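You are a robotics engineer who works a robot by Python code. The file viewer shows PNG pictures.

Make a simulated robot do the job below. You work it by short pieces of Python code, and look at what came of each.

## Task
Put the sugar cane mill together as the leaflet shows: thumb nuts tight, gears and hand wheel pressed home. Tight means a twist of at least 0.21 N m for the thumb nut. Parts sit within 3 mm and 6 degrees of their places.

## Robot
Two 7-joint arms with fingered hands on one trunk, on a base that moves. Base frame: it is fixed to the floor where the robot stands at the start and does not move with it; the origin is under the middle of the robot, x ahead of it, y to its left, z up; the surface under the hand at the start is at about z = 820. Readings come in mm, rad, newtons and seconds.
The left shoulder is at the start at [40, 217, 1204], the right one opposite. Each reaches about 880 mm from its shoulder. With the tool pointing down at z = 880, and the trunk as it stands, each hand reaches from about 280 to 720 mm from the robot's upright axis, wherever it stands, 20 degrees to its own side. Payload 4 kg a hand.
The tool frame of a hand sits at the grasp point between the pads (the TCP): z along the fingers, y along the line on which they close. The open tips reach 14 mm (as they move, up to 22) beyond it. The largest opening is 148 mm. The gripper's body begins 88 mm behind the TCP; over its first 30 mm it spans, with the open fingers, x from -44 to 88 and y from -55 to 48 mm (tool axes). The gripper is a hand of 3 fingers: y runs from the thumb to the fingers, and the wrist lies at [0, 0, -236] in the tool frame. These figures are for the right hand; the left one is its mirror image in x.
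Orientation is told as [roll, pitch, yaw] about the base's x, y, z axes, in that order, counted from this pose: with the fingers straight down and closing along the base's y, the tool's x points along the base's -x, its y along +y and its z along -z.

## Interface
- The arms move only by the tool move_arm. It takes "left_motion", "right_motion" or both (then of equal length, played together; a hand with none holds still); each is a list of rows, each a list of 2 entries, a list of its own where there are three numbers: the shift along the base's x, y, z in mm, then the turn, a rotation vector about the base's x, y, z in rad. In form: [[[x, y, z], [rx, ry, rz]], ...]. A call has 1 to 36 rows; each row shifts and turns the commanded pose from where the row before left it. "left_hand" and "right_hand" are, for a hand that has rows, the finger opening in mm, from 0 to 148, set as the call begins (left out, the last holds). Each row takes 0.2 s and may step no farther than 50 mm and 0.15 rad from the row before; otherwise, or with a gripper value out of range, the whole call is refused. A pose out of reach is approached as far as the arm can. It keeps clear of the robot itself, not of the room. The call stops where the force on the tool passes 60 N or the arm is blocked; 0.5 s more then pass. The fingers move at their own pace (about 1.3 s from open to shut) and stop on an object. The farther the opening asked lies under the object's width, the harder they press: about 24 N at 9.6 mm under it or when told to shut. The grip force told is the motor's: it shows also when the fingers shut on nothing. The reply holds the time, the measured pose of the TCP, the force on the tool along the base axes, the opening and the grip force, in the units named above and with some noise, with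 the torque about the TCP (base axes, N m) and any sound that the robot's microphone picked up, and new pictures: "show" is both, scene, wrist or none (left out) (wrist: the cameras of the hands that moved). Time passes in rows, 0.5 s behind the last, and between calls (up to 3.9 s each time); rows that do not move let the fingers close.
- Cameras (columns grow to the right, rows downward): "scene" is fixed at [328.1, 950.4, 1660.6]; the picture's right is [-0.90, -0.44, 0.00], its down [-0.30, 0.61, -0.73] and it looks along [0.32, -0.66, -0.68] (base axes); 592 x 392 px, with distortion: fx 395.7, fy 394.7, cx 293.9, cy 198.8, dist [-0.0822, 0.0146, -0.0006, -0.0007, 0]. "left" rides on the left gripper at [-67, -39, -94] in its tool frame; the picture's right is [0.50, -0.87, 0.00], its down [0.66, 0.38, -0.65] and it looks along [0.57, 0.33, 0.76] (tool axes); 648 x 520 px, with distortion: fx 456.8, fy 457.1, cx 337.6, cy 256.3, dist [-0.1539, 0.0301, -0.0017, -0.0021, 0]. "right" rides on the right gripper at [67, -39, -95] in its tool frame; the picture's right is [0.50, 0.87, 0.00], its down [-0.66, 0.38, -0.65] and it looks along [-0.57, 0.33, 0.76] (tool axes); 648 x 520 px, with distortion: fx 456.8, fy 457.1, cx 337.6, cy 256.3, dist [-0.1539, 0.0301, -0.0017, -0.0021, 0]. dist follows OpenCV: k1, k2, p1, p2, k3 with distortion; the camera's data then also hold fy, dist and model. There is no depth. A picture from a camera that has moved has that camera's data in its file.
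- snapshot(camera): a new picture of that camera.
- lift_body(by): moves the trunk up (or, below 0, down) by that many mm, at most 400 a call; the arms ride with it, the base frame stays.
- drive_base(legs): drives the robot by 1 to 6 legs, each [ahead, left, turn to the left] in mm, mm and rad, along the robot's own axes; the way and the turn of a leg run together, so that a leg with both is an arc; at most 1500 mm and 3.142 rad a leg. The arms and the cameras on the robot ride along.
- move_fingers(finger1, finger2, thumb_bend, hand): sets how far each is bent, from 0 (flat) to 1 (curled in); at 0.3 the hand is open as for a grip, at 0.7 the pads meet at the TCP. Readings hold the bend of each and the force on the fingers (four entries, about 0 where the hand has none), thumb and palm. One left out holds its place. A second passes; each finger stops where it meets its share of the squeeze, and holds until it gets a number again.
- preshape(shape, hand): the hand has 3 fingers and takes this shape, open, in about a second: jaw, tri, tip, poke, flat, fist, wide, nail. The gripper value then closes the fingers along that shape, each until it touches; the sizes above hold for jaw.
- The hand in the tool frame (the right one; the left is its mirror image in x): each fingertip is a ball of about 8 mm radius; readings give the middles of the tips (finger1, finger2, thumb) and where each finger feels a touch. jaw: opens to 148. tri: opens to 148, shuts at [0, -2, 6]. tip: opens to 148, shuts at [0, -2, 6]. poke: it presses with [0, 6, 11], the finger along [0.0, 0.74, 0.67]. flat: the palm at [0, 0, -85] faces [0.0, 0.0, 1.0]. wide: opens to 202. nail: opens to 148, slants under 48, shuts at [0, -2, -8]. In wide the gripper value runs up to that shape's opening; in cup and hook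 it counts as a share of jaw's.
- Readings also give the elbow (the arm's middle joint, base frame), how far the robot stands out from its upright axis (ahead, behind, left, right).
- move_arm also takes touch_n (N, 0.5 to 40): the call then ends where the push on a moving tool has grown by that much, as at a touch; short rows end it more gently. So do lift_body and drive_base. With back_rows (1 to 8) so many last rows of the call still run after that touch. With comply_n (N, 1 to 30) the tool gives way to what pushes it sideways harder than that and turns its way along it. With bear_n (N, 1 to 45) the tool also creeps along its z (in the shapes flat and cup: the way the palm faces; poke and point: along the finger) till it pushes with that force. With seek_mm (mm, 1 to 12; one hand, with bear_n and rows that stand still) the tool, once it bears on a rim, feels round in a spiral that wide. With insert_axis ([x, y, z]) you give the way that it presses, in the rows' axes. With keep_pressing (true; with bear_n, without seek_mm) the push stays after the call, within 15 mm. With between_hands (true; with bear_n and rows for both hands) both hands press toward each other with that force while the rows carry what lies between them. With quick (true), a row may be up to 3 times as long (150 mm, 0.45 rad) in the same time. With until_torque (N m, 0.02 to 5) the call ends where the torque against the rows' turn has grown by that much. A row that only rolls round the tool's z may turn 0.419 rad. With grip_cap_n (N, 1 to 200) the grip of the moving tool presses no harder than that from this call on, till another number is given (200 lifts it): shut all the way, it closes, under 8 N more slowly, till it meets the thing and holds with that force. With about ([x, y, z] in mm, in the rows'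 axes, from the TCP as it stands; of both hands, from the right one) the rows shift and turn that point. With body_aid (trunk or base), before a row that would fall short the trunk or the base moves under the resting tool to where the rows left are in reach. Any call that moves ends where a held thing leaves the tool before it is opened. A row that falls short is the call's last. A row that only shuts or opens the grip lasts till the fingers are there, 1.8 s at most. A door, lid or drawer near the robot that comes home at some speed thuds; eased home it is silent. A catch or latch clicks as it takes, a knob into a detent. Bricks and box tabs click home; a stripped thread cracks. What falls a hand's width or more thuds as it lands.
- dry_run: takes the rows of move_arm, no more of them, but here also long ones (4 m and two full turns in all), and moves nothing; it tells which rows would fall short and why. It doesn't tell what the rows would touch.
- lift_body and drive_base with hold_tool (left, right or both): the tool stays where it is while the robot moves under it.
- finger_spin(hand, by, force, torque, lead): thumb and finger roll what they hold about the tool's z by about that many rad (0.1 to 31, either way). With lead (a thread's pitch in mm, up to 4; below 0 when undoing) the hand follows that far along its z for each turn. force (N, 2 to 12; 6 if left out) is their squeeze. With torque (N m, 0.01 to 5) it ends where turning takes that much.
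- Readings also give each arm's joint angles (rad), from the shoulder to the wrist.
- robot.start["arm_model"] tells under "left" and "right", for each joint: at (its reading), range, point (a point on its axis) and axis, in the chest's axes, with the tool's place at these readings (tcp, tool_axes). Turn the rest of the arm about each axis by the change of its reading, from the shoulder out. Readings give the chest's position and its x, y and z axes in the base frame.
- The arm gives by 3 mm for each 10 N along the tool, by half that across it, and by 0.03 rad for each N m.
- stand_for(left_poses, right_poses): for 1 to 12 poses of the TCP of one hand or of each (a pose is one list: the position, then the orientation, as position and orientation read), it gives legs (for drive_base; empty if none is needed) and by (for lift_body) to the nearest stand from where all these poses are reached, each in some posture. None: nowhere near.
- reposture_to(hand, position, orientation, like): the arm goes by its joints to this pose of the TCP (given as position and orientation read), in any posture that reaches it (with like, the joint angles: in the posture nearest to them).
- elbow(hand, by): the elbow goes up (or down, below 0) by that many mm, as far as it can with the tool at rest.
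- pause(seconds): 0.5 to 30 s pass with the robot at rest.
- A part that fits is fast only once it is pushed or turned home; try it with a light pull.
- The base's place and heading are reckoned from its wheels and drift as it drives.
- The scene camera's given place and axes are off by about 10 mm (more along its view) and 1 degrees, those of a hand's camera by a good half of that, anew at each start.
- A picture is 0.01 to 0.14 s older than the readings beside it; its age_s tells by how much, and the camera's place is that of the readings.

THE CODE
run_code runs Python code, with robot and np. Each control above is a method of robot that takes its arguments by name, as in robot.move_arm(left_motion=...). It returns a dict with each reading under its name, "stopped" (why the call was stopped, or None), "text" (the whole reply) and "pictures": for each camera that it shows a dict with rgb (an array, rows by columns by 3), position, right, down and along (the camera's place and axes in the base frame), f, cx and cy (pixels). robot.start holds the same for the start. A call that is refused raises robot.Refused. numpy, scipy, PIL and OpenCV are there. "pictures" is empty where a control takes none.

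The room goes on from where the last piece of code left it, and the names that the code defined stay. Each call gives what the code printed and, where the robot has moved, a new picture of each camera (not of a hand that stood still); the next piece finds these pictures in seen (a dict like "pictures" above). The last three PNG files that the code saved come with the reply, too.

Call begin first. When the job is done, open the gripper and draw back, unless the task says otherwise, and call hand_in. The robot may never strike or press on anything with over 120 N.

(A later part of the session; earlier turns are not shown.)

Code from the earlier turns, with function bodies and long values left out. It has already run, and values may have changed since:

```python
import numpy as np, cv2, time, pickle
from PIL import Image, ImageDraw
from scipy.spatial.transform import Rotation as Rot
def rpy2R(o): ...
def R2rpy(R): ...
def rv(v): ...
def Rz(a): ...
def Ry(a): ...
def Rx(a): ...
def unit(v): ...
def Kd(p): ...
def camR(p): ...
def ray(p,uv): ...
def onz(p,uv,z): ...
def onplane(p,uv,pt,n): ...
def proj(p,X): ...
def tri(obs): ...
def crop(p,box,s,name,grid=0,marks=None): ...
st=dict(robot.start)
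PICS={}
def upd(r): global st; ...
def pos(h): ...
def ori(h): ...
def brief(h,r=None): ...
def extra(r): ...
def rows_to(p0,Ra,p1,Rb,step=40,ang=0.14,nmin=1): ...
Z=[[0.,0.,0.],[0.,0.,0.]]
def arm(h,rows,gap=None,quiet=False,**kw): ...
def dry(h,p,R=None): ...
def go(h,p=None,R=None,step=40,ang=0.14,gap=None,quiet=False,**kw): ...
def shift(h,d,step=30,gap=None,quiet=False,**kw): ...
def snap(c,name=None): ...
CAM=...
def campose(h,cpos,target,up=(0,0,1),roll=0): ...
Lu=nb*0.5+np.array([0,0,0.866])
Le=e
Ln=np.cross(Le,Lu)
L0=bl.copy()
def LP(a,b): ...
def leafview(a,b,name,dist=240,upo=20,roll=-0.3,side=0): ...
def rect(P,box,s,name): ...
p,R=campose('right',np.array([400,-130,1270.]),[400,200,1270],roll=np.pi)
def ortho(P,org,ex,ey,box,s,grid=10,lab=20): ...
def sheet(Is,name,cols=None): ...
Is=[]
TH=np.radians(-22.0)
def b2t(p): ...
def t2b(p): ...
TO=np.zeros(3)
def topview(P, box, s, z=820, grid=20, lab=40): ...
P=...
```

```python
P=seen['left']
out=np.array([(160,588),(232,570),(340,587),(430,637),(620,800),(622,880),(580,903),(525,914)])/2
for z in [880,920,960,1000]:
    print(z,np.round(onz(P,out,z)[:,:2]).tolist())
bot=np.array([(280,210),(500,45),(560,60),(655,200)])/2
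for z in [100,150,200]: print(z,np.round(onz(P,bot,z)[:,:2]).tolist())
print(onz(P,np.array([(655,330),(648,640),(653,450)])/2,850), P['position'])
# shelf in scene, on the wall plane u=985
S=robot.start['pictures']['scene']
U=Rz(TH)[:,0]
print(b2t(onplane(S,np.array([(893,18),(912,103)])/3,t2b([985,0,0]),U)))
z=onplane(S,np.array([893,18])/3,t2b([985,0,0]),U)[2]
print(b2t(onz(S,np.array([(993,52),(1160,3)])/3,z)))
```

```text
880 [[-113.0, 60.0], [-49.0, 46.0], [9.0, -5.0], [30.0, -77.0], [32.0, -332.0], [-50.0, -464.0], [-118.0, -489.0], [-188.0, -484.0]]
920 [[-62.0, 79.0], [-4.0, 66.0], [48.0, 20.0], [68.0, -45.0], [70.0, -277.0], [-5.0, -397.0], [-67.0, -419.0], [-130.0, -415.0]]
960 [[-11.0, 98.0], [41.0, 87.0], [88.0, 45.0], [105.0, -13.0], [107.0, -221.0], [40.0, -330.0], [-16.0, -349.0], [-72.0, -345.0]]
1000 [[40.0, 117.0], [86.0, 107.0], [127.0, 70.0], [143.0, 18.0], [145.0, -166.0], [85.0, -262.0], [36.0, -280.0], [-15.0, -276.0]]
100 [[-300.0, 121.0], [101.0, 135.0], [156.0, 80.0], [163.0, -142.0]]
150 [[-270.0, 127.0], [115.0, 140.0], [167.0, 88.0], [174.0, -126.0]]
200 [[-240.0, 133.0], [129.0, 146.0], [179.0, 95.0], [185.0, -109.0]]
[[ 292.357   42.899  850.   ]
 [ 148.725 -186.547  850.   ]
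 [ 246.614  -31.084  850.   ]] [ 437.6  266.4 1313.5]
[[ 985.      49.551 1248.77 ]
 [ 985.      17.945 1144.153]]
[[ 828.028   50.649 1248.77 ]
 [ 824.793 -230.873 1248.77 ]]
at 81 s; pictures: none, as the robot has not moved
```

```python
go('right',[380,-200,1230],rpy2R([0,0,-0.3]))
go('left',[380,220,1230],rpy2R([0,0,np.pi/2]))
r=upd(robot.drive_base(legs=[[0,0,float(TH)],[0,450,0],[70,0,0]]))
print(r['text'])
```

```text
r t 82.1 p [ 380.9 -198.3 1230.7] o [-0.004 -0.001 -0.295] F [-0.7  0.3  0.4] T [ 0.    0.04 -0.02] gap 147.1 g 0.1 stop: None
    {"right joints allow a turn about the tool's z of": [0.873, -5.236]}
l t 82.9 p [ 381.   219.5 1228. ] o [-0.001  0.     1.57 ] F [ 0.6 -0.4  1.2] T [-0.02  0.01 -0.01] gap 147.9 g 0.0 stop: None
    {"left joints allow a turn about the tool's z of": [3.316, -2.967]}
t: 88.5
left_position: [663.0, 455.2, 1228.6]
left_orientation: [-0.001, -0.003, 1.192]
left_force: [-1.0, 0.2, 0.3]
left_torque: [-0.02, 0.0, 0.03]
left_finger_gap: 147.9
left_grip_force: 0.1
left_shape: jaw
left_bend: [0.3, 0.3, 0.3]
left_finger forces: [0.1, 0.0, 0.0, 0.0, 0.1, 0.0]
left_fingertips: [[-71.0, 40.9, 5.3], [72.0, 41.0, 6.6], [0.8, -81.5, 6.1]]
left_joint angles: [2.096, 0.784, -1.375, 1.916, -2.007, 2.532, 0.271]
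left_elbow: [657.3, 710.8, 1350.3]
right_position: [508.2, 66.5, 1231.6]
right_orientation: [-0.004, 0.0, -0.676]
right_force: [0.2, 0.7, -0.8]
right_torque: [0.01, 0.0, 0.03]
right_finger_gap: 147.1
right_grip_force: 0.1
right_shape: jaw
right_bend: [0.3, 0.3, 0.31]
right_finger forces: [0.0, 0.1, 0.1, 0.0, 0.0, 0.1]
right_fingertips: [[70.8, 40.9, 5.9], [-70.9, 40.7, 5.7], [0.4, -81.9, 5.8]]
right_joint angles: [2.131, 0.737, -1.417, 1.908, -1.923, 2.449, 2.227]
right_elbow: [332.0, -123.5, 1361.6]
trunk travel left (down, up): [-375.0, 130.0]
robot x, y, heading: [231.8, 389.2, -0.379]
stands out: [471.0, 276.0, 523.0, 508.0]
chest position: [234.0, 390.3, 1203.3]
chest axes: [[0.9289, -0.3704, -0.0027], [0.3704, 0.9289, 0.0], [0.0025, -0.001, 1.0]]
at 89 s; pictures: scene, right, left
```

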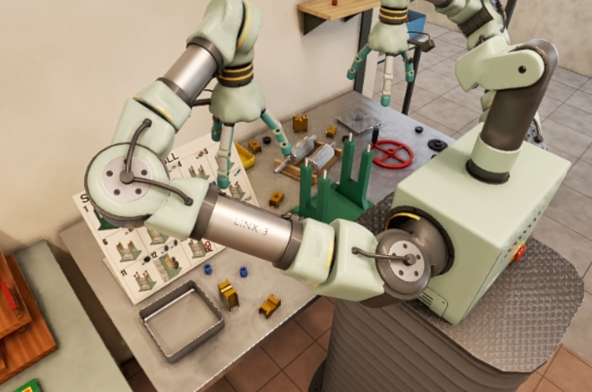

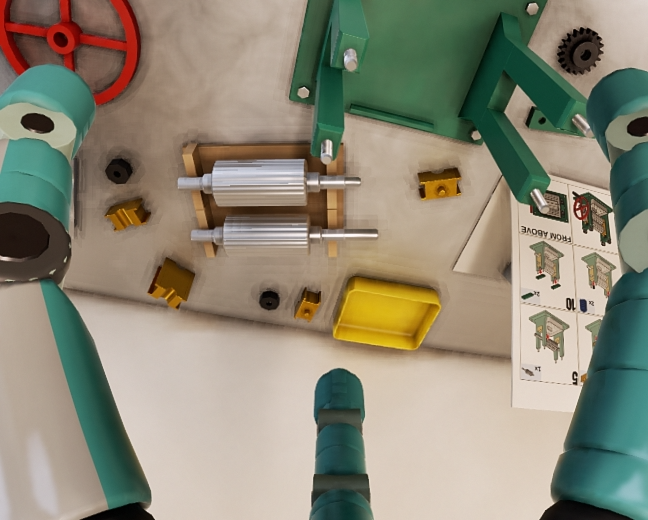

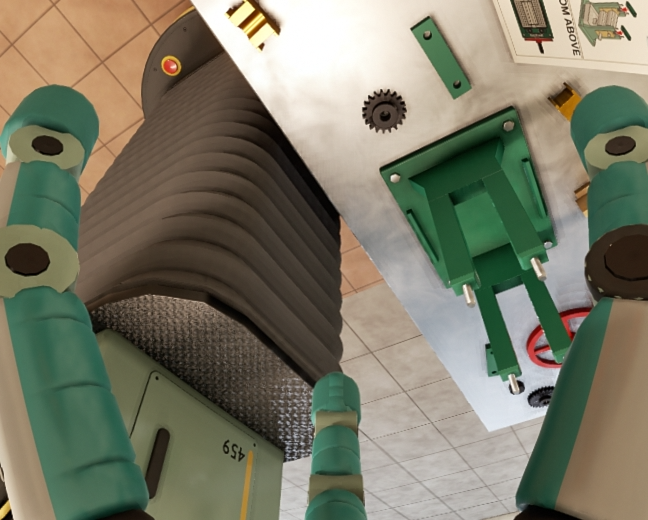

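```python
def RT(yaw=0,roll=0,pitch=0): return Rz(TH)@rpy2R([roll,pitch,yaw])
def handpts(h,p,R):
    s=1 if h=='right' else -1
    L=np.array(list(st[h+'_fingertips'])+[[88*s,-50,-100],[0,0,-236],[48,0,-100],[-48,0,-100],[0,48,-100],[0,-48,-100]],float)
    return np.array(p)+L@R.T
def pathpts(h,p,R,n=10):
    p0,Ra=pos(h),ori(h); w=Rot.from_matrix(R@Ra.T).as_rotvec()
    return np.vstack([handpts(h,p0+(p-p0)*t,rv(w*t)@Ra) for t in np.linspace(0,1,n)])
def calviews(h,cands,tag,zmin=1115):
    k=0
    for cp,tg,roll in cands:
        p,R=campose(h,t2b(cp),t2b(tg),roll=np.radians(roll))
        zm=pathpts(h,p,R)[:,2].min(); wr=(p-236*R[:,2])[2]
        if zm<zmin or wr<1190: print('low',cp,roll,zm,wr); continue
        t=dry(h,p,R)['text']
        if 'every row' not in t: print(cp,roll,t[:110]); continue
        go(h,p,R,quiet=True); upd(robot.pause(seconds=1.0)); 
        snap(h,'%s%d'%(tag,len([n for n in PICS if n.startswith(tag)]))); print('ok',cp,roll,st[h+'_joint angles'],b2t(st[h+'_elbow']))
print(b2t(LP(210,150)))
tg=np.array([670,735,935.])
c1=[((440,740,1260),tg,180),((440,600,1260),tg,180),((450,870,1260),tg,180),((450,870,1260),tg+[0,-60,0],140),((400,740,1230),tg,120),((400,740,1260),tg+[0,80,0],-140),((420,680,1260),tg,-100),((550,740,1300),tg,-120),((550,740,1300),tg,180),((550,740,1300),tg,120),((560,740,1300),tg,60)]
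calviews('left',c1,'cl')
sheet([Image.fromarray(PICS[n]['rgb']).resize((324,260)) for n in PICS if n.startswith('cl')],'a.png',4)
```

```text
[679.439 732.589 949.9  ]
ok (440, 740, 1260) 180 [1.937, 0.866, -1.478, 1.726, -2.217, 2.557, 1.988] [ 346.841  927.679 1299.3  ]
ok (440, 600, 1260) 180 [1.822, 0.667, -1.253, 1.826, -2.251, 2.56, 2.848] [ 396.35   873.479 1288.6  ]
ok (450, 870, 1260) 180 [2.138, 1.026, -1.749, 1.66, -2.171, 2.423, 1.267] [ 288.947  963.392 1313.8  ]
ok (450, 870, 1260) 140 [1.97, 1.063, -1.585, 1.405, -1.901, 2.461, 1.477] [ 295.713  972.273 1280.3  ]
low (400, 740, 1230) 120 1102.1922077357285 1323.1708240258454
ok (400, 740, 1260) -140 [2.269, 0.764, -1.911, 2.007, -2.25, 2.508, 1.946] [ 327.291  899.72  1377.3  ]
ok (420, 680, 1260) -100 [2.307, 0.389, -2.059, 2.122, -2.32, 2.438, 1.681] [ 371.758  784.055 1429.2  ]
ok (550, 740, 1300) -120 [2.283, 0.391, -2.222, 1.463, -2.128, 2.318, 1.016] [ 381.874  785.445 1415.   ]
ok (550, 740, 1300) 180 [2.152, 0.442, -2.213, 0.937, -1.909, 2.627, 1.326] [ 400.455  803.522 1376.6  ]
ok (550, 740, 1300) 120 [1.864, 0.869, -1.484, 1.197, -1.677, 2.213, 2.735] [ 350.147  927.505 1281.4  ]
(560, 740, 1300) 60 left hand would fall short: row 4, 5, 6 (row 4: joint 5, 6, 7 at its end (1 is at the shoulder); short by 2.0
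at 119 s; pictures: scene, left, a.png
```

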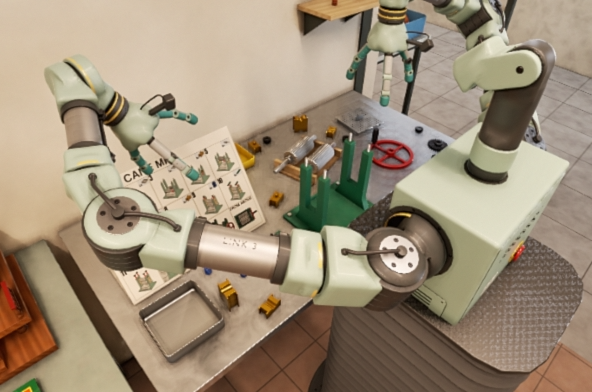

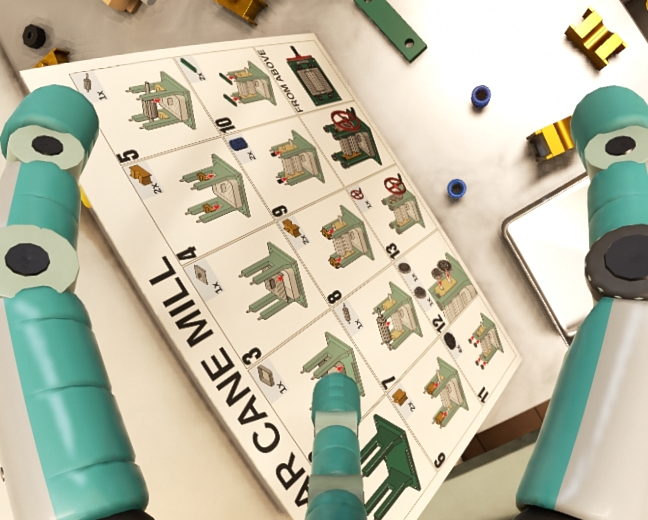

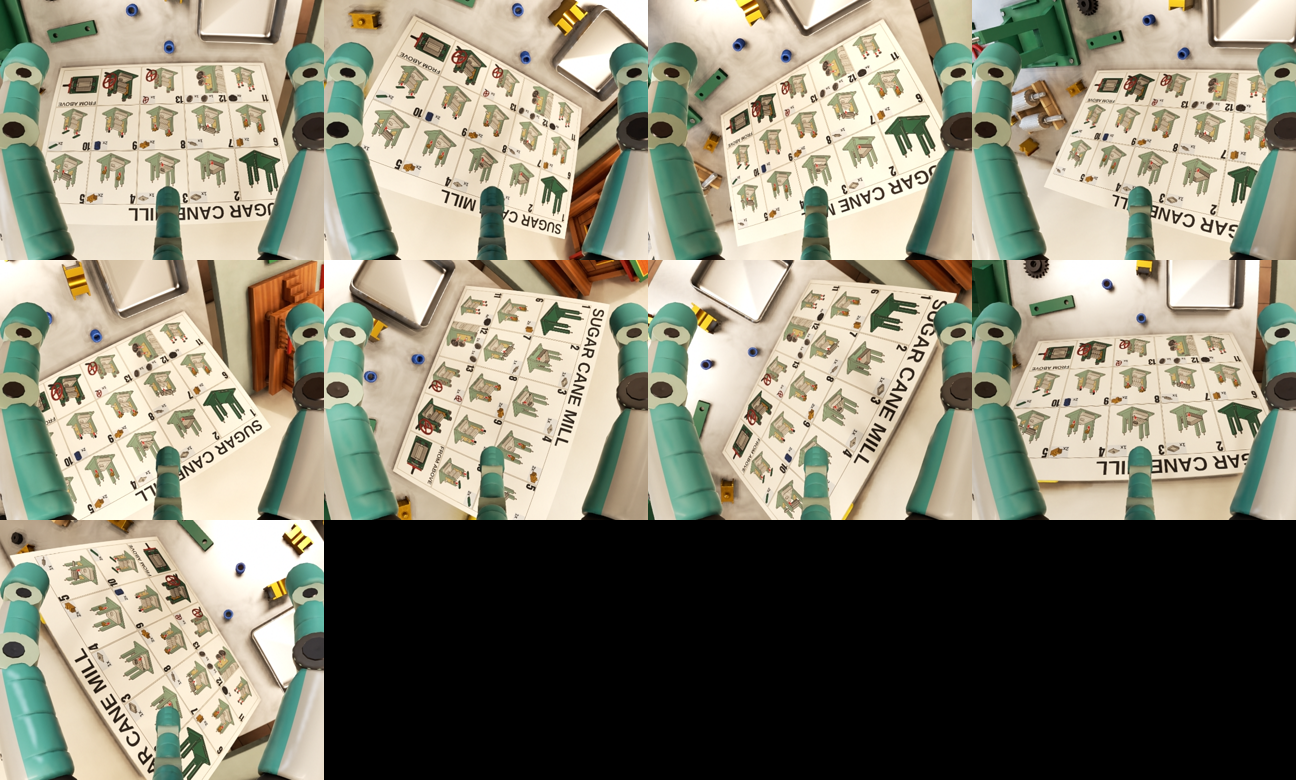

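```python
def got(h,p=None,R=None,**kw):
    r=go(h,None if p is None else t2b(p),R,**kw); return r
def tp(h): return b2t(pos(h))
print(dry('left',t2b([330,1000,1230]),RT(np.pi))['text'][:200])
got('left',[330,1000,1230],RT(np.pi))
print(st['left_joint angles'],b2t(st['left_elbow']))
tg=np.array([670,690,935.])
c2=[((440,480,1280),tg,180),((440,600,1260),tg,180),((430,700,1260),tg,180),((450,700,1270),tg+[0,-60,0],140),((420,600,1270),tg,110),((400,600,1270),tg+[0,60,0],-140),((420,560,1270),tg,-110),((540,600,1300),tg,-120),((540,600,1300),tg,180),((540,600,1300),tg,120),((540,600,1300),tg,80)]
calviews('right',c2,'cr')
sheet([Image.fromarray(PICS[n]['rgb']).resize((324,260)) for n in PICS if n.startswith('cr')],'a.png',4)
```

```text
left hand would fall short: row 7, 8 (row 7: joint 1, 6 at its end (1 is at the shoulder); short by 24.0 mm and 0.087 rad; another posture of the arm reaches the last pose; with body_aid the robot loo
l t 121.2 p [ 708.8  739.3 1219.2] o [ 0.067 -0.107  3.005] F [-0.6  0.4 -0.1] T [ 0.02 -0.01 -0.01] gap 147.9 g 0.1 stop: None
    {'left hand out of reach, approached as far as the arm can': 'row 10 (row 10: joint 1, 6 at its end (1 is at the shoulder); short by 36.0 mm and 0.14 rad)', "left joints allow a turn about the tool's z of": [3.84, -2.094]}
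[2.995, 1.248, -2.517, 1.623, -2.33, 2.824, 0.869] [ 144.456 1006.288 1333.   ]
ok (440, 480, 1280) 180 [1.997, 0.012, -1.426, 1.421, -1.943, 2.18, 2.075] [ 438.957  260.289 1358.1  ]
ok (440, 600, 1260) 180 [1.976, -0.302, -1.499, 0.965, -1.96, 2.218, 2.25] [ 417.101  372.579 1339.9  ]
(430, 700, 1260) 180 right hand would fall short: row 2, 3 (row 2: joint 2 at its end (1 is at the shoulder); short by 19.0 mm and 
(450, 700, 1270) 140 right hand would fall short: row 1, 2, 3 (row 1: joint 2 at its end (1 is at the shoulder); short by 9.0 mm an
(420, 600, 1270) 110 right hand would fall short: row 2, 3, 4, 5, 6 (row 2: joint 2 at its end (1 is at the shoulder); short by 2.0
ok (400, 600, 1270) -140 [1.593, -0.138, -0.935, 1.491, -2.309, 2.173, 3.009] [ 463.562  308.303 1230.   ]
(420, 560, 1270) -110 right hand would fall short: row 3 (row 3: joint 5, 7 at its end (1 is at the shoulder); short by 10.0 mm and 
ok (540, 600, 1300) -120 [1.772, -0.274, -1.026, 0.497, -2.133, 2.274, 2.536] [ 442.608  358.833 1288.1  ]
(540, 600, 1300) 180 right hand would fall short: row 1, 2, 3, 4, 5, 6 (row 1: joint 2 at its end (1 is at the shoulder); short by 
(540, 600, 1300) 120 right hand would fall short: row 1, 2, 3, 4, 5, 6, 7, 8, 9, 10, 11 (row 1: the arm is stretched; short by 2.0 
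(540, 600, 1300) 80 right hand would fall short: row 1, 2, 3, 4, 5, 6, 7, 8, 9, 10, 11, 12, 13, 14 (row 1: joint 2 at its end (1 i
at 133 s; pictures: scene, right, left, a.png
```

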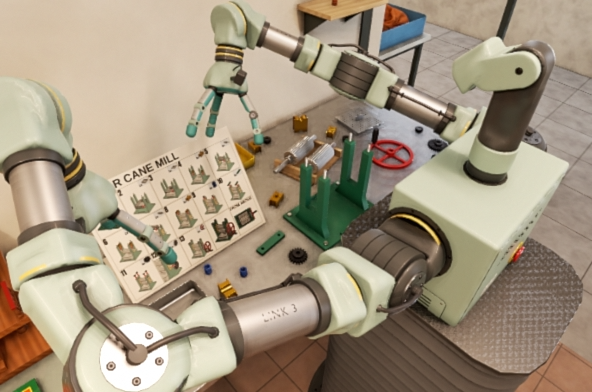

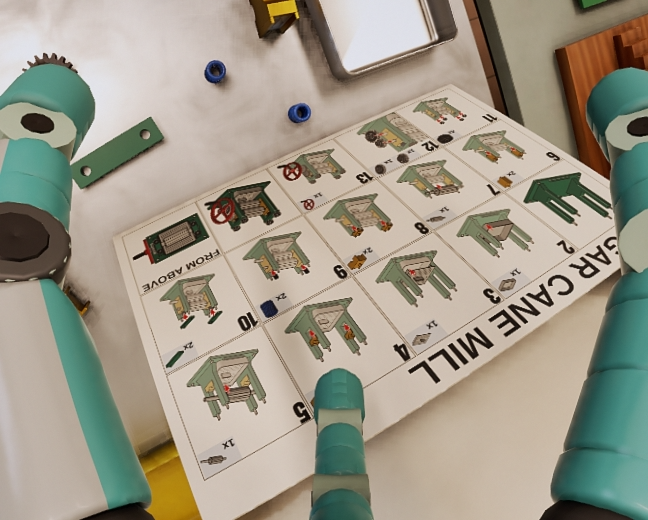

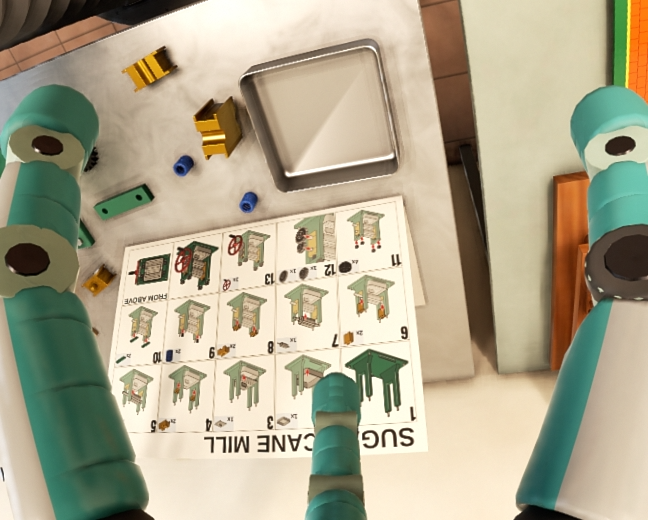

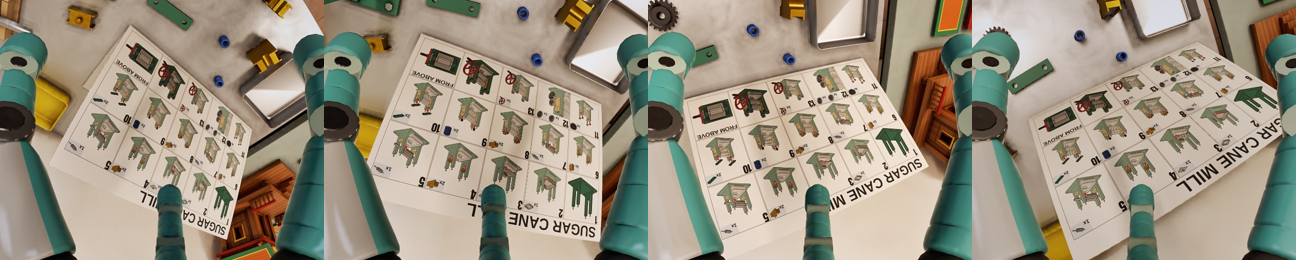

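```python
tg=np.array([670,680,935.])
c2=[((480,500,1290),tg,-130),((480,470,1290),tg+[60,0,0],180),((450,480,1280),tg,150),((450,440,1280),tg,120),((520,420,1260),tg,140),((580,450,1290),tg,-160),((360,500,1280),tg+[-60,0,0],170),((360,480,1300),tg,130)]
calviews('right',c2,'cr')
sheet([Image.fromarray(PICS[n]['rgb']).resize((324,260)) for n in PICS if n.startswith('cr')],'a.png',4)
pickle.dump(PICS,open('pics.pkl','wb'))
for n in ['cl0','cl4','cl8','cr0','cr3']:
    P=PICS[n]; h='left' if n[1]=='l' else 'right'; R=rpy2R(P['st'][h+'_orientation']); p=np.array(P['st'][h+'_position'])
    print(n,(P['position']-p)@R, Rot.from_matrix(R.T@camR(P)).as_rotvec())
```

```text
ok (480, 500, 1290) -130 [1.604, 0.049, -0.932, 1.285, -2.147, 2.29, 2.583] [ 473.631  242.806 1236.4  ]
ok (480, 470, 1290) 180 [1.939, 0.003, -1.356, 1.267, -2.157, 2.344, 1.88] [ 447.325  262.268 1346.   ]
ok (450, 480, 1280) 150 [2.063, -0.084, -1.508, 1.491, -2.201, 2.307, 1.676] [ 427.33  298.41 1378.7 ]
ok (450, 440, 1280) 120 [2.166, 0.003, -1.576, 1.902, -2.36, 2.19, 1.534] [ 409.408  261.617 1408.2  ]
ok (520, 420, 1260) 140 [2.018, 0.103, -1.541, 1.696, -2.276, 2.073, 1.391] [ 436.981  224.87  1364.5  ]
ok (580, 450, 1290) -160 [1.986, -0.351, -1.943, 0.218, -2.014, 2.714, 0.62] [ 417.358  384.223 1327.   ]
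ok (360, 500, 1280) 170 [2.063, -0.061, -1.391, 1.637, -1.916, 2.201, 2.323] [ 422.221  288.364 1381.   ]
ok (360, 480, 1300) 130 [2.347, -0.141, -1.571, 1.763, -2.005, 2.197, 1.92] [ 363.541  315.347 1452.3  ]
cl0 [-67.168 -37.335 -94.802] [-0.646  0.371 -1.   ]
cl4 [-66.326 -38.359 -94.286] [-0.645  0.375 -1.001]
cl8 [-66.889 -39.149 -95.386] [-0.644  0.373 -1.   ]
cr0 [ 67.344 -39.531 -93.871] [-0.645 -0.372  1.   ]
cr3 [ 67.064 -36.947 -95.344] [-0.648 -0.371  1.003]
at 154 s; pictures: scene, right, a.png
```

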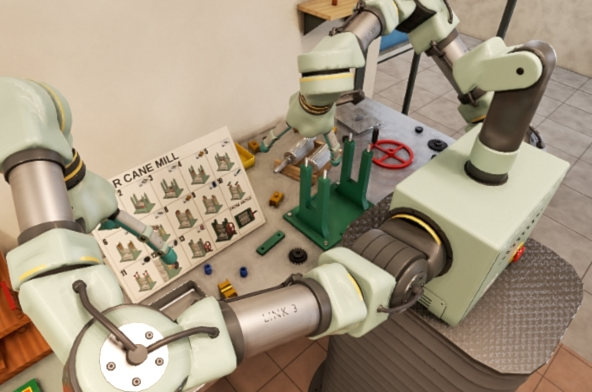

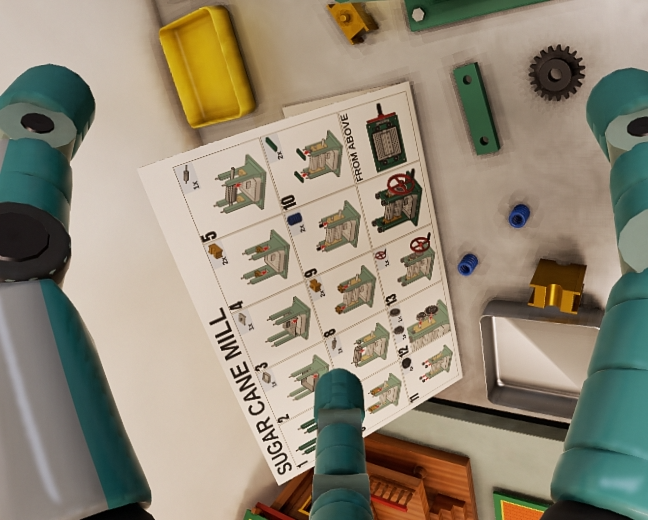

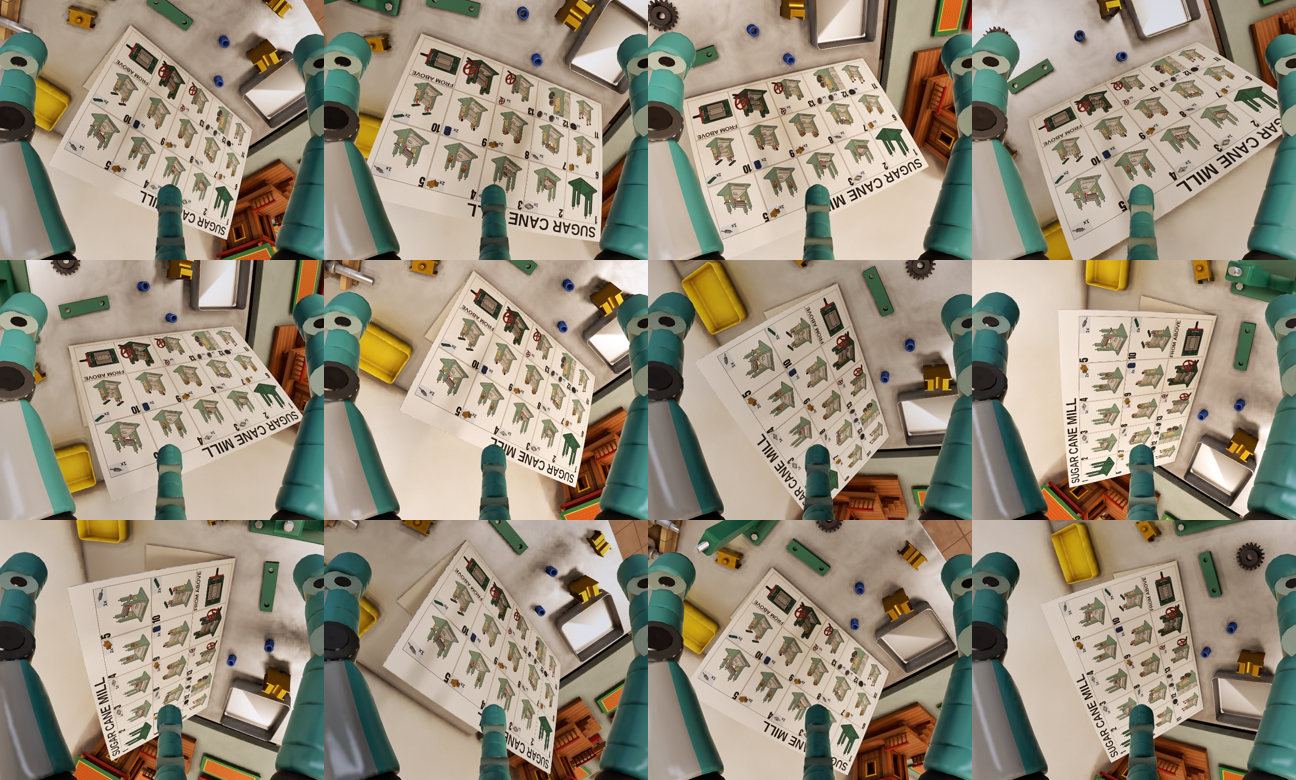

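```python
from scipy.optimize import least_squares
names=[n for n in PICS if n[:2] in('cl','cr')]
s=1.5; a0,b0,a1,b1=-20,-20,440,320
A,B=np.meshgrid(np.arange(a0,a1,1/s),np.arange(b1,b0,-1/s)); XG=L0+A[...,None]*Le+B[...,None]*Lu
fm=np.full((520,648),255,np.uint8)
for poly in [[(0,55),(105,55),(105,280),(160,480),(160,520),(0,520)],[(648,55),(562,55),(562,300),(510,490),(510,520),(648,520)],[(300,360),(375,360),(378,520),(298,520)]]:
    cv2.fillPoly(fm,[np.array(poly)],0)
RE={}
for n in names:
    P=PICS[n]; uv=proj(P,XG.reshape(-1,3)).reshape(A.shape+(2,)).astype(np.float32)
    g=cv2.cvtColor(P['rgb'],cv2.COLOR_RGB2GRAY)
    RE[n]=(cv2.remap(g,uv[...,0],uv[...,1],cv2.INTER_CUBIC),cv2.remap(fm,uv[...,0],uv[...,1],cv2.INTER_NEAREST),uv)
ref='cl0'; sift=cv2.SIFT_create(); k0,d0=sift.detectAndCompute(RE[ref][0],RE[ref][1])
m0=cv2.erode(RE[ref][1],np.ones((31,31),np.uint8)); m0[:55]=0;m0[-50:]=0;m0[:,:50]=0;m0[:,-50:]=0
pts=cv2.goodFeaturesToTrack(RE[ref][0],150,0.03,18,mask=m0,blockSize=9).reshape(-1,2).astype(int)
OBS={}
for n in names:
    k,d=sift.detectAndCompute(RE[n][0],RE[n][1]); M=cv2.BFMatcher().knnMatch(d0,d,k=2)
    M=[a for a,b in M if a.distance<0.8*b.distance and np.hypot(*(np.array(k0[a.queryIdx].pt)-k[a.trainIdx].pt))<40]
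    H,inl=cv2.findHomography(np.float32([k0[a.queryIdx].pt for a in M]),np.float32([k[a.trainIdx].pt for a in M]),cv2.RANSAC,2)
    sz=RE[n][0].shape[::-1]
    W=cv2.warpPerspective(RE[n][0],H,sz,flags=cv2.WARP_INVERSE_MAP|cv2.INTER_CUBIC); Wm=cv2.warpPerspective(RE[n][1],H,sz,flags=cv2.WARP_INVERSE_MAP)
    o=[]
    for i,(x,y) in enumerate(pts):
        if Wm[y-16:y+17,x-16:x+17].min()<255: continue
        c=cv2.matchTemplate(W[y-16:y+17,x-16:x+17],RE[ref][0][y-12:y+13,x-12:x+13],cv2.TM_CCOEFF_NORMED)
        j,l=np.unravel_index(c.argmax(),c.shape)
        if c.max()<0.8 or j in(0,8) or l in(0,8): continue
        dx=(c[j,l-1]-c[j,l+1])/(2*(c[j,l-1]-2*c[j,l]+c[j,l+1])); dy=(c[j-1,l]-c[j+1,l])/(2*(c[j-1,l]-2*c[j,l]+c[j+1,l]))
        q=cv2.perspectiveTransform(np.array([[[x+l-4+dx,y+j-4+dy]]],float),H)[0,0]
        o.append((i,*proj(PICS[n],L0+(a0+q[0]/s)*Le+(b1-q[1]/s)*Lu)))
    OBS[n]=np.array(o); print(n,inl.sum(),len(o),end='; ')
# step 1: free poses + planar points  (structure up to similarity), then hand-eye
ab0=np.c_[a0+pts[:,0]/s,b1-pts[:,1]/s]
def solve(mode):
    N=len(names)
    def base(n):
        P=PICS[n]; h='left' if n[1]=='l' else 'right'
        if mode=='cam': return np.array(P['position']),camR(P)
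        R=rpy2R(P['st'][h+'_orientation']); U,S_,V=np.linalg.svd(CAM[h][1]); return np.array(P['st'][h+'_position'])+R@CAM[h][0],R@U@V
    BS={n:base(n) for n in names}
    def f(x,full=False):
        he=x[:12].reshape(2,6); pl=x[12:15]; dp=x[15:15+6*N].reshape(N,6); ab=x[15+6*N:].reshape(-1,2)
        X=L0+ab[:,:1]*Le+ab[:,1:]*Lu+(pl[0]+pl[1]*(ab[:,:1]-210)/200+pl[2]*(ab[:,1:]-150)/200)*Ln
        res=[]
        for k,n in enumerate(names):
            p,R=BS[n]; e_=he[0 if n[1]=='l' else 1]
            Rc=rv(dp[k,3:]/1000)@R@rv(e_[3:]/1000); pc=p+R@e_[:3]+dp[k,:3]
            Q=dict(PICS[n]); Q.update(position=pc,right=Rc[:,0],down=Rc[:,1],along=Rc[:,2])
            res.append(((proj(Q,X[OBS[n][:,0].astype(int)])-OBS[n][:,1:])/0.25).ravel())
        r=np.concatenate(res)
        if full: return r*0.25,he,pl,dp
        return np.r_[r,(dp[:,:3]/0.5).ravel(),(dp[:,3:]/1.5).ravel(),(ab-ab0).ravel()/100]
    x=np.r_[np.zeros(15+6*N),ab0.ravel()]
    sol=least_squares(f,x,loss='soft_l1',max_nfev=15,x_scale='jac')
    r,he,pl,dp=f(sol.x,True); cov=np.linalg.inv(sol.jac.T@sol.jac)
    print('\n',mode,'rms px',r.std(),'cost',sol.cost,'\nhe',he,'\nsd',np.sqrt(np.diag(cov))[:12],'\npl',pl,'dp sd',dp.std(0))
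    return he,dp
t0=time.time(); heC,dpC=solve('cam'); heT,dpT=solve('tcp'); print(time.time()-t0)
```

```text
cl0 2492 147; cl1 643 141; cl2 633 144; cl3 633 126; cl4 587 117; cl5 738 135; cl6 658 131; cl7 674 142; cl8 641 132; cr0 598 138; cr1 664 143; cr2 652 143; cr3 571 132; cr4 562 143; cr5 578 147; cr6 515 121; cr7 555 126; cr8 513 122; cr9 464 138; cr10 570 120; cr11 522 123; 
 cam rms px 1.8358168107472963 cost 22275.711309488048 
he [[-0.029  0.006 -0.15  -0.014 -0.062 -0.078]
 [-0.071 -0.344 -0.354  0.898 -0.025  0.033]] 
sd [0.75  0.797 3.227 1.687 1.786 2.956 0.796 0.957 3.449 2.292 1.77  3.2  ] 
pl [0.119 0.314 0.171] dp sd [0.93  1.933 1.168 6.787 4.248 4.323]

 tcp rms px 1.684298488543966 cost 17546.803009486168 
he [[-0.037  0.006 -0.327 -0.016 -0.068  0.271]
 [-0.19  -0.492 -0.373  1.208 -0.22   0.04 ]] 
sd [0.678 0.67  3.071 1.774 1.892 2.545 0.754 0.842 3.183 2.222 1.787 3.295] 
pl [0.533 0.605 0.369] dp sd [0.902 1.981 0.844 5.763 3.46  5.337]
92.55303931236267
at 154 s; pictures: none, as the robot has not moved
```

```python
def fproj(Xc,P):
    x=Xc[:,0]/Xc[:,2]; y=Xc[:,1]/Xc[:,2]; k1,k2,p1,p2,k3=P['dist']; r2=x*x+y*y; d=1+k1*r2+k2*r2*r2
    return np.c_[P['f']*(x*d+2*p1*x*y+p2*(r2+2*x*x))+P['cx'],P['fy']*(y*d+p1*(r2+2*y*y)+2*p2*x*y)+P['cy']]
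def GN(f,x,it=6,eps=1e-3,hub=2.5):
    for i in range(it):
        r=f(x); J=np.empty((len(r),len(x)))
        for j in range(len(x)):
            y=x.copy(); y[j]+=eps; J[:,j]=(f(y)-r)/eps
        w=np.ones(len(r)) if i<2 else np.minimum(1,hub/np.maximum(np.abs(r),1e-9))
        H=J.T@(J*w[:,None]); x=x-np.linalg.solve(H+1e-9*np.eye(len(x)),J.T@(w*r))
    return x,np.linalg.inv(H+1e-9*np.eye(len(x)))
def solve(mode,sp=0.5,sr=1.5):
    N=len(names)
    def base(n):
        P=PICS[n]; h='left' if n[1]=='l' else 'right'
        if mode=='cam': return np.array(P['position']),camR(P)
        R=rpy2R(P['st'][h+'_orientation']); U,S_,V=np.linalg.svd(CAM[h][1]); return np.array(P['st'][h+'_position'])+R@CAM[h][0],R@U@V
    BS={n:base(n) for n in names}; ID={n:OBS[n][:,0].astype(int) for n in names}
    def f(x,full=False):
        he=x[:12].reshape(2,6); pl=x[12:15]; dp=x[15:15+6*N].reshape(N,6); ab=x[15+6*N:].reshape(-1,2)
        X=L0+ab[:,:1]*Le+ab[:,1:]*Lu+(pl[0]+pl[1]*(ab[:,:1]-210)/200+pl[2]*(ab[:,1:]-150)/200)*Ln
        res=[]; Rd=Rot.from_rotvec(dp[:,3:]/1000).as_matrix(); Rh=Rot.from_rotvec(he[:,3:]/1000).as_matrix()
        for k,n in enumerate(names):
            p,R=BS[n]; j=0 if n[1]=='l' else 1
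            Rc=Rd[k]@R@Rh[j]; pc=p+R@he[j,:3]+dp[k,:3]
            res.append(((fproj((X[ID[n]]-pc)@Rc,PICS[n])-OBS[n][:,1:])/0.15).ravel())
        r=np.concatenate(res)
        if full: return r*0.15,he,pl,dp,X
        return np.r_[r,(dp[:,:3]/sp).ravel(),(dp[:,3:]/sr).ravel(),(ab-ab0).ravel()/300]
    x,cov=GN(f,np.r_[np.zeros(15+6*N),ab0.ravel()],it=5)
    r,he,pl,dp,X=f(x,True)
    print('\n',mode,'rms px',r.std(),np.median(abs(r)),'\nhe',he,'\nsd',np.sqrt(np.diag(cov))[:12],'\npl',pl,'dp sd',dp.std(0))
    return he,dp,X
t0=time.time(); heC,dpC,XL=solve('cam'); heT,dpT,_=solve('tcp'); print(time.time()-t0); print(np.c_[dpC,dpT].round(1))
```

```text
cam rms px 0.05163427981520197 0.030391467318793275 
he [[ -0.104  -3.448 -14.754  -5.281   5.741  -0.698]
 [ -2.502  -0.     -9.695  -0.973  10.195  -2.759]] 
sd [0.248 0.249 1.244 0.665 0.652 0.934 0.222 0.222 1.378 0.592 0.594 0.945] 
pl [17.848  0.759  0.297] dp sd [0.604 0.579 0.336 0.838 0.972 0.969]

 tcp rms px 0.051592969424536 0.030389853675956147 
he [[  0.152  -3.031 -14.856  -4.387   5.623   1.976]
 [ -1.874  -0.539  -9.441  -0.577  10.234   0.513]] 
sd [0.247 0.246 1.253 0.665 0.652 0.93  0.222 0.222 1.388 0.592 0.593 0.941] 
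pl [17.902  1.043 -0.039] dp sd [0.347 0.425 0.507 0.819 0.689 0.708]
19.917521953582764
[[ 0.4  0.5  0.3  0.5 -0.9 -0.7  0.2 -0.3  0.5 -1.1  0.3 -1.5]
 [ 0.3 -0.2 -0.2 -1.5  0.9  1.4 -0.   0.7 -0.   0.3 -0.4 -0.2]
 [ 0.5 -0.5 -0.1 -1.  -1.1  0.4 -0.1 -0.4 -0.1  0.1 -0.8  0.9]
 [-1.2  0.5 -0.2  0.1 -0.5  1.3 -0.6  0.2 -0.2 -1.2  0.2  0.4]
 [-0.8 -0.1 -0.8  0.4  2.2  0.8 -0.5  0.2 -1.2  1.2  0.7  1.1]
 [-0.  -0.6  0.6  1.8 -0.4  1.1  0.6  0.   0.7 -0.4 -0.6 -0.1]
 [ 1.  -0.5  0.2  0.5 -1.  -0.9 -0.  -0.5  0.6  0.1  1.1  0.2]
 [ 0.3  0.1  0.3 -0.8 -1.5 -1.6  0.5  0.2 -0.6  0.6 -0.1 -0.5]
 [ 0.1 -1.4 -0.1 -0.9 -1.4  0.6  0.3 -0.4  0.6  0.8  0.5  0.1]
 [ 0.7  0.1  0.4  0.3 -0.2 -0.4  0.1 -0.1 -0.6  0.   0.6  1.2]
 [ 0.7  0.3 -0.  -1.1 -0.1 -0.9 -0.3  0.5  0.6  0.6 -0.1 -0.6]
 [-0.1  0.5 -0.4 -1.   0.7  0.4  0.1 -0.5 -0.4  0.  -0.4  0.7]
 [-1.1  0.2 -0.3 -0.8  0.5  1.5  0.3  0.5 -0.2  0.1 -1.1 -0.7]
 [-0.9  0.   0.1  1.2  0.   0.5 -0.4 -0.5  0.1 -0.3  0.3 -0.6]
 [ 0.5  0.5 -0.4  0.9  2.   1.   0.  -0.5 -0.3 -2.5  0.5 -0.2]
 [ 0.4 -0.2 -0.1 -0.  -0.7 -0.9  0.6  0.4  0.6  0.6 -0.9 -0.3]
 [-0.5  0.2  0.1 -0.1  0.8  1.4  0.3 -0.7 -0.4  0.7  0.9 -0. ]
 [-0.1 -0.  -0.1  1.   0.5 -0.3 -0.3  0.   0.2 -0.2 -1.1 -1.2]
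 [ 0.2 -1.  -0.2  0.5 -0.1 -1.6  0.   0.5 -0.2  0.5  1.2  0.3]
 [-0.2  1.4  0.1 -0.1 -0.2  0.6 -0.3  0.3 -0.3  0.7  0.2  0.8]
 [-0.2  0.2  0.6  0.2 -0.3  0.2 -0.4  0.6  0.7 -0.7 -0.8  0.5]]
at 154 s; pictures: none, as the robot has not moved
```

```python
HE={'left':(heC[0].copy(),heT[0].copy()),'right':(heC[1].copy(),heT[1].copy())}
def fix(P,h):
    Q=dict(P); s_=P['st']; raw=P.get('raw') or {k:P[k] for k in('position','right','down','along')}
    Q['raw']=raw; Q['hand']=h
    R=rpy2R(s_[h+'_orientation']); U,S_,V=np.linalg.svd(CAM[h][1])
    c=[(np.array(raw['position']),camR(raw)),(np.array(s_[h+'_position'])+R@CAM[h][0],R@U@V)]
    ps=[];Rs=[]
    for (p,Rc),e_ in zip(c,HE[h]): ps.append(p+Rc@e_[:3]); Rs.append(Rc@rv(e_[3:]/1000))
    U,S_,V=np.linalg.svd(Rs[0]+Rs[1]); Rc=U@V; pc=(ps[0]+ps[1])/2
    # express in the table frame
    Rc=Rz(TH).T@Rc; pc=b2t(pc)
    Q.update(position=pc,right=Rc[:,0],down=Rc[:,1],along=Rc[:,2]); Q['tp']=b2t(s_[h+'_position']); Q['tR']=Rz(TH).T@R
    return Q
V={}
def look(h,name=None,wait=0.6):
    if wait: upd(robot.pause(seconds=wait))
    P=fix(snap(h,'_tmp'),h); name=name or 'v%d'%len(V); V[name]=P; P['name']=name
    return P
def topv(P,cu,cv,z,half=60,s=6,grid=10,lab=20):
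    # up = +u ; right = -v ; x labels are -v
    hu,hv=(half,half) if np.isscalar(half) else half
    return ortho(P,[0,0,z],[0,-1,0],[1,0,0],(-cv-hv,cu-hu,-cv+hv,cu+hu),s,grid,lab)
def view(h,cp,tg,roll,name=None,zmin=1085):
    p,R=campose(h,t2b(cp),t2b(tg),roll=np.radians(roll))
    zm=pathpts(h,p,R)[:,2].min()
    if zm<zmin: print('low',zm); return
    t=dry(h,p,R)['text']
    if 'every row' not in t: print(cp,roll,t[:200]); return
    go(h,p,R,quiet=True); return look(h,name,1.0)
view('right',(330,340,1290),(490,340,950),180,'f0')
view('right',(430,130,1240),(490,340,950),180,'f1')
view('right',(600,150,1250),(490,340,950),180,'f2')
view('right',(470,300,1310),(490,340,950),200,'f3')
sheet([Image.fromarray(V[n]['rgb']) for n in V],'a.png',2)
```

```text
at 170 s; pictures: scene, right, a.png
```

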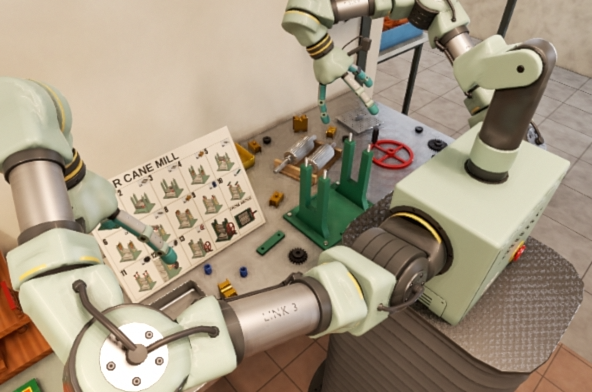

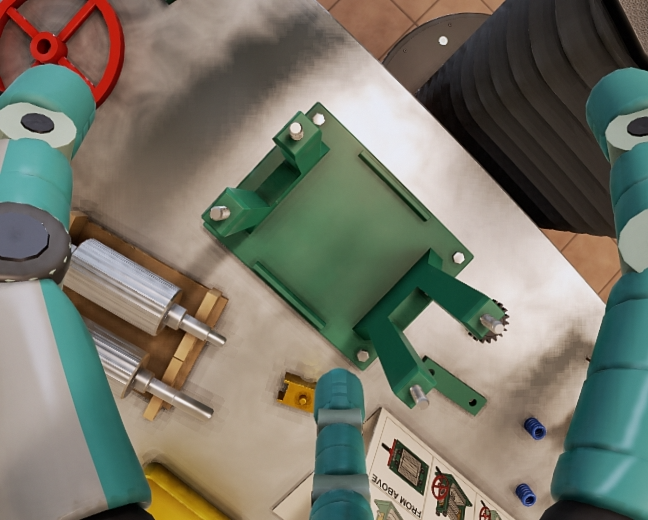

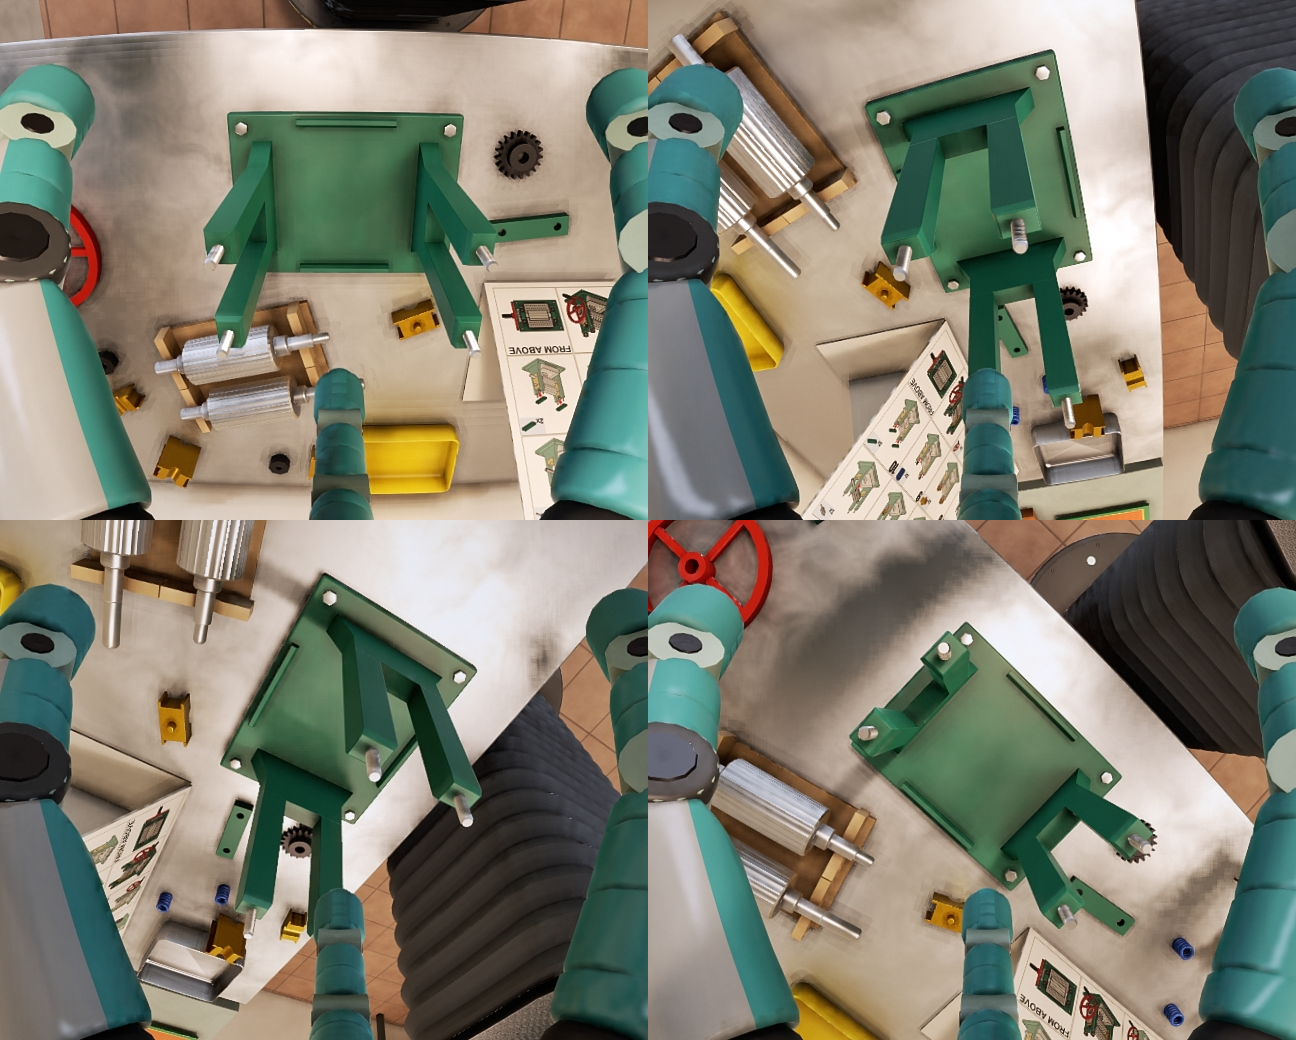

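```python
ob={'sFR':[('f0',(210,261)),('f1',(372,246)),('f2',(467,300)),('f3',(296,129))],
'sBR':[('f0',(224,350)),('f1',(252,276)),('f2',(375,256)),('f3',(216,213))],
'sFL':[('f0',(490,261)),('f1',(422,421)),('f3',(498,328))],
'sBL':[('f0',(475,352)),('f2',(248,413)),('f3',(423,404))],
'bFR':[('f0',(241,129)),('f1',(394,73)),('f2',(460,157)),('f3',(318,119))],
'bFL':[('f0',(450,130)),('f1',(432,257)),('f2',(348,296)),('f3',(458,258))],
'bBR':[('f1',(235,118)),('f2',(329,78))],
'bBL':[('f1',(305,286)),('f2',(235,244)),('f3',(363,356))]}
for k,o in ob.items(): print(k,*tri([(V[n],uv) for n,uv in o]))
```

```text
sFR [ 446.991  260.877 1055.323] [0.747 0.867 0.732 0.373]
sBR [ 513.298  261.402 1056.141] [1.603 1.245 0.787 1.111]
sFL [ 446.96   432.336 1053.378] [0.994 0.458 0.605]
sBL [ 513.814  431.726 1055.362] [0.127 0.47  0.461]
bFR [405.794 240.435 837.746] [1.155 0.317 1.066 0.367]
bFL [405.714 452.257 836.322] [0.234 0.866 0.82  0.912]
bBR [556.089 240.585 837.362] [0.263 0.263]
bBL [556.006 451.044 838.361] [0.8   0.86  0.202]
at 170 s; pictures: none, as the robot has not moved
```

```python
FC=np.array([480.5,346.3,0])
Is=[ortho(V[n],FC+[0,-96,0],[1,0,0],[0,0,1],(-100,810,100,1070),4) for n in['f1','f2']]
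sheet(Is,'a.png')
Is=[ortho(V[n],FC+[0,0,1034],[0,-1,0],[1,0,0],(-120,-60,120,60),4) for n in['f0','f1','f2','f3']]
sheet(Is,'b.png',2)
Is=[ortho(V[n],FC+[0,0,832],[0,-1,0],[1,0,0],(-130,-100,130,100),3.5) for n in['f0','f1','f2','f3']]
sheet(Is,'c.png',2)
```

```text
at 170 s; pictures: a.png, b.png, c.png
```

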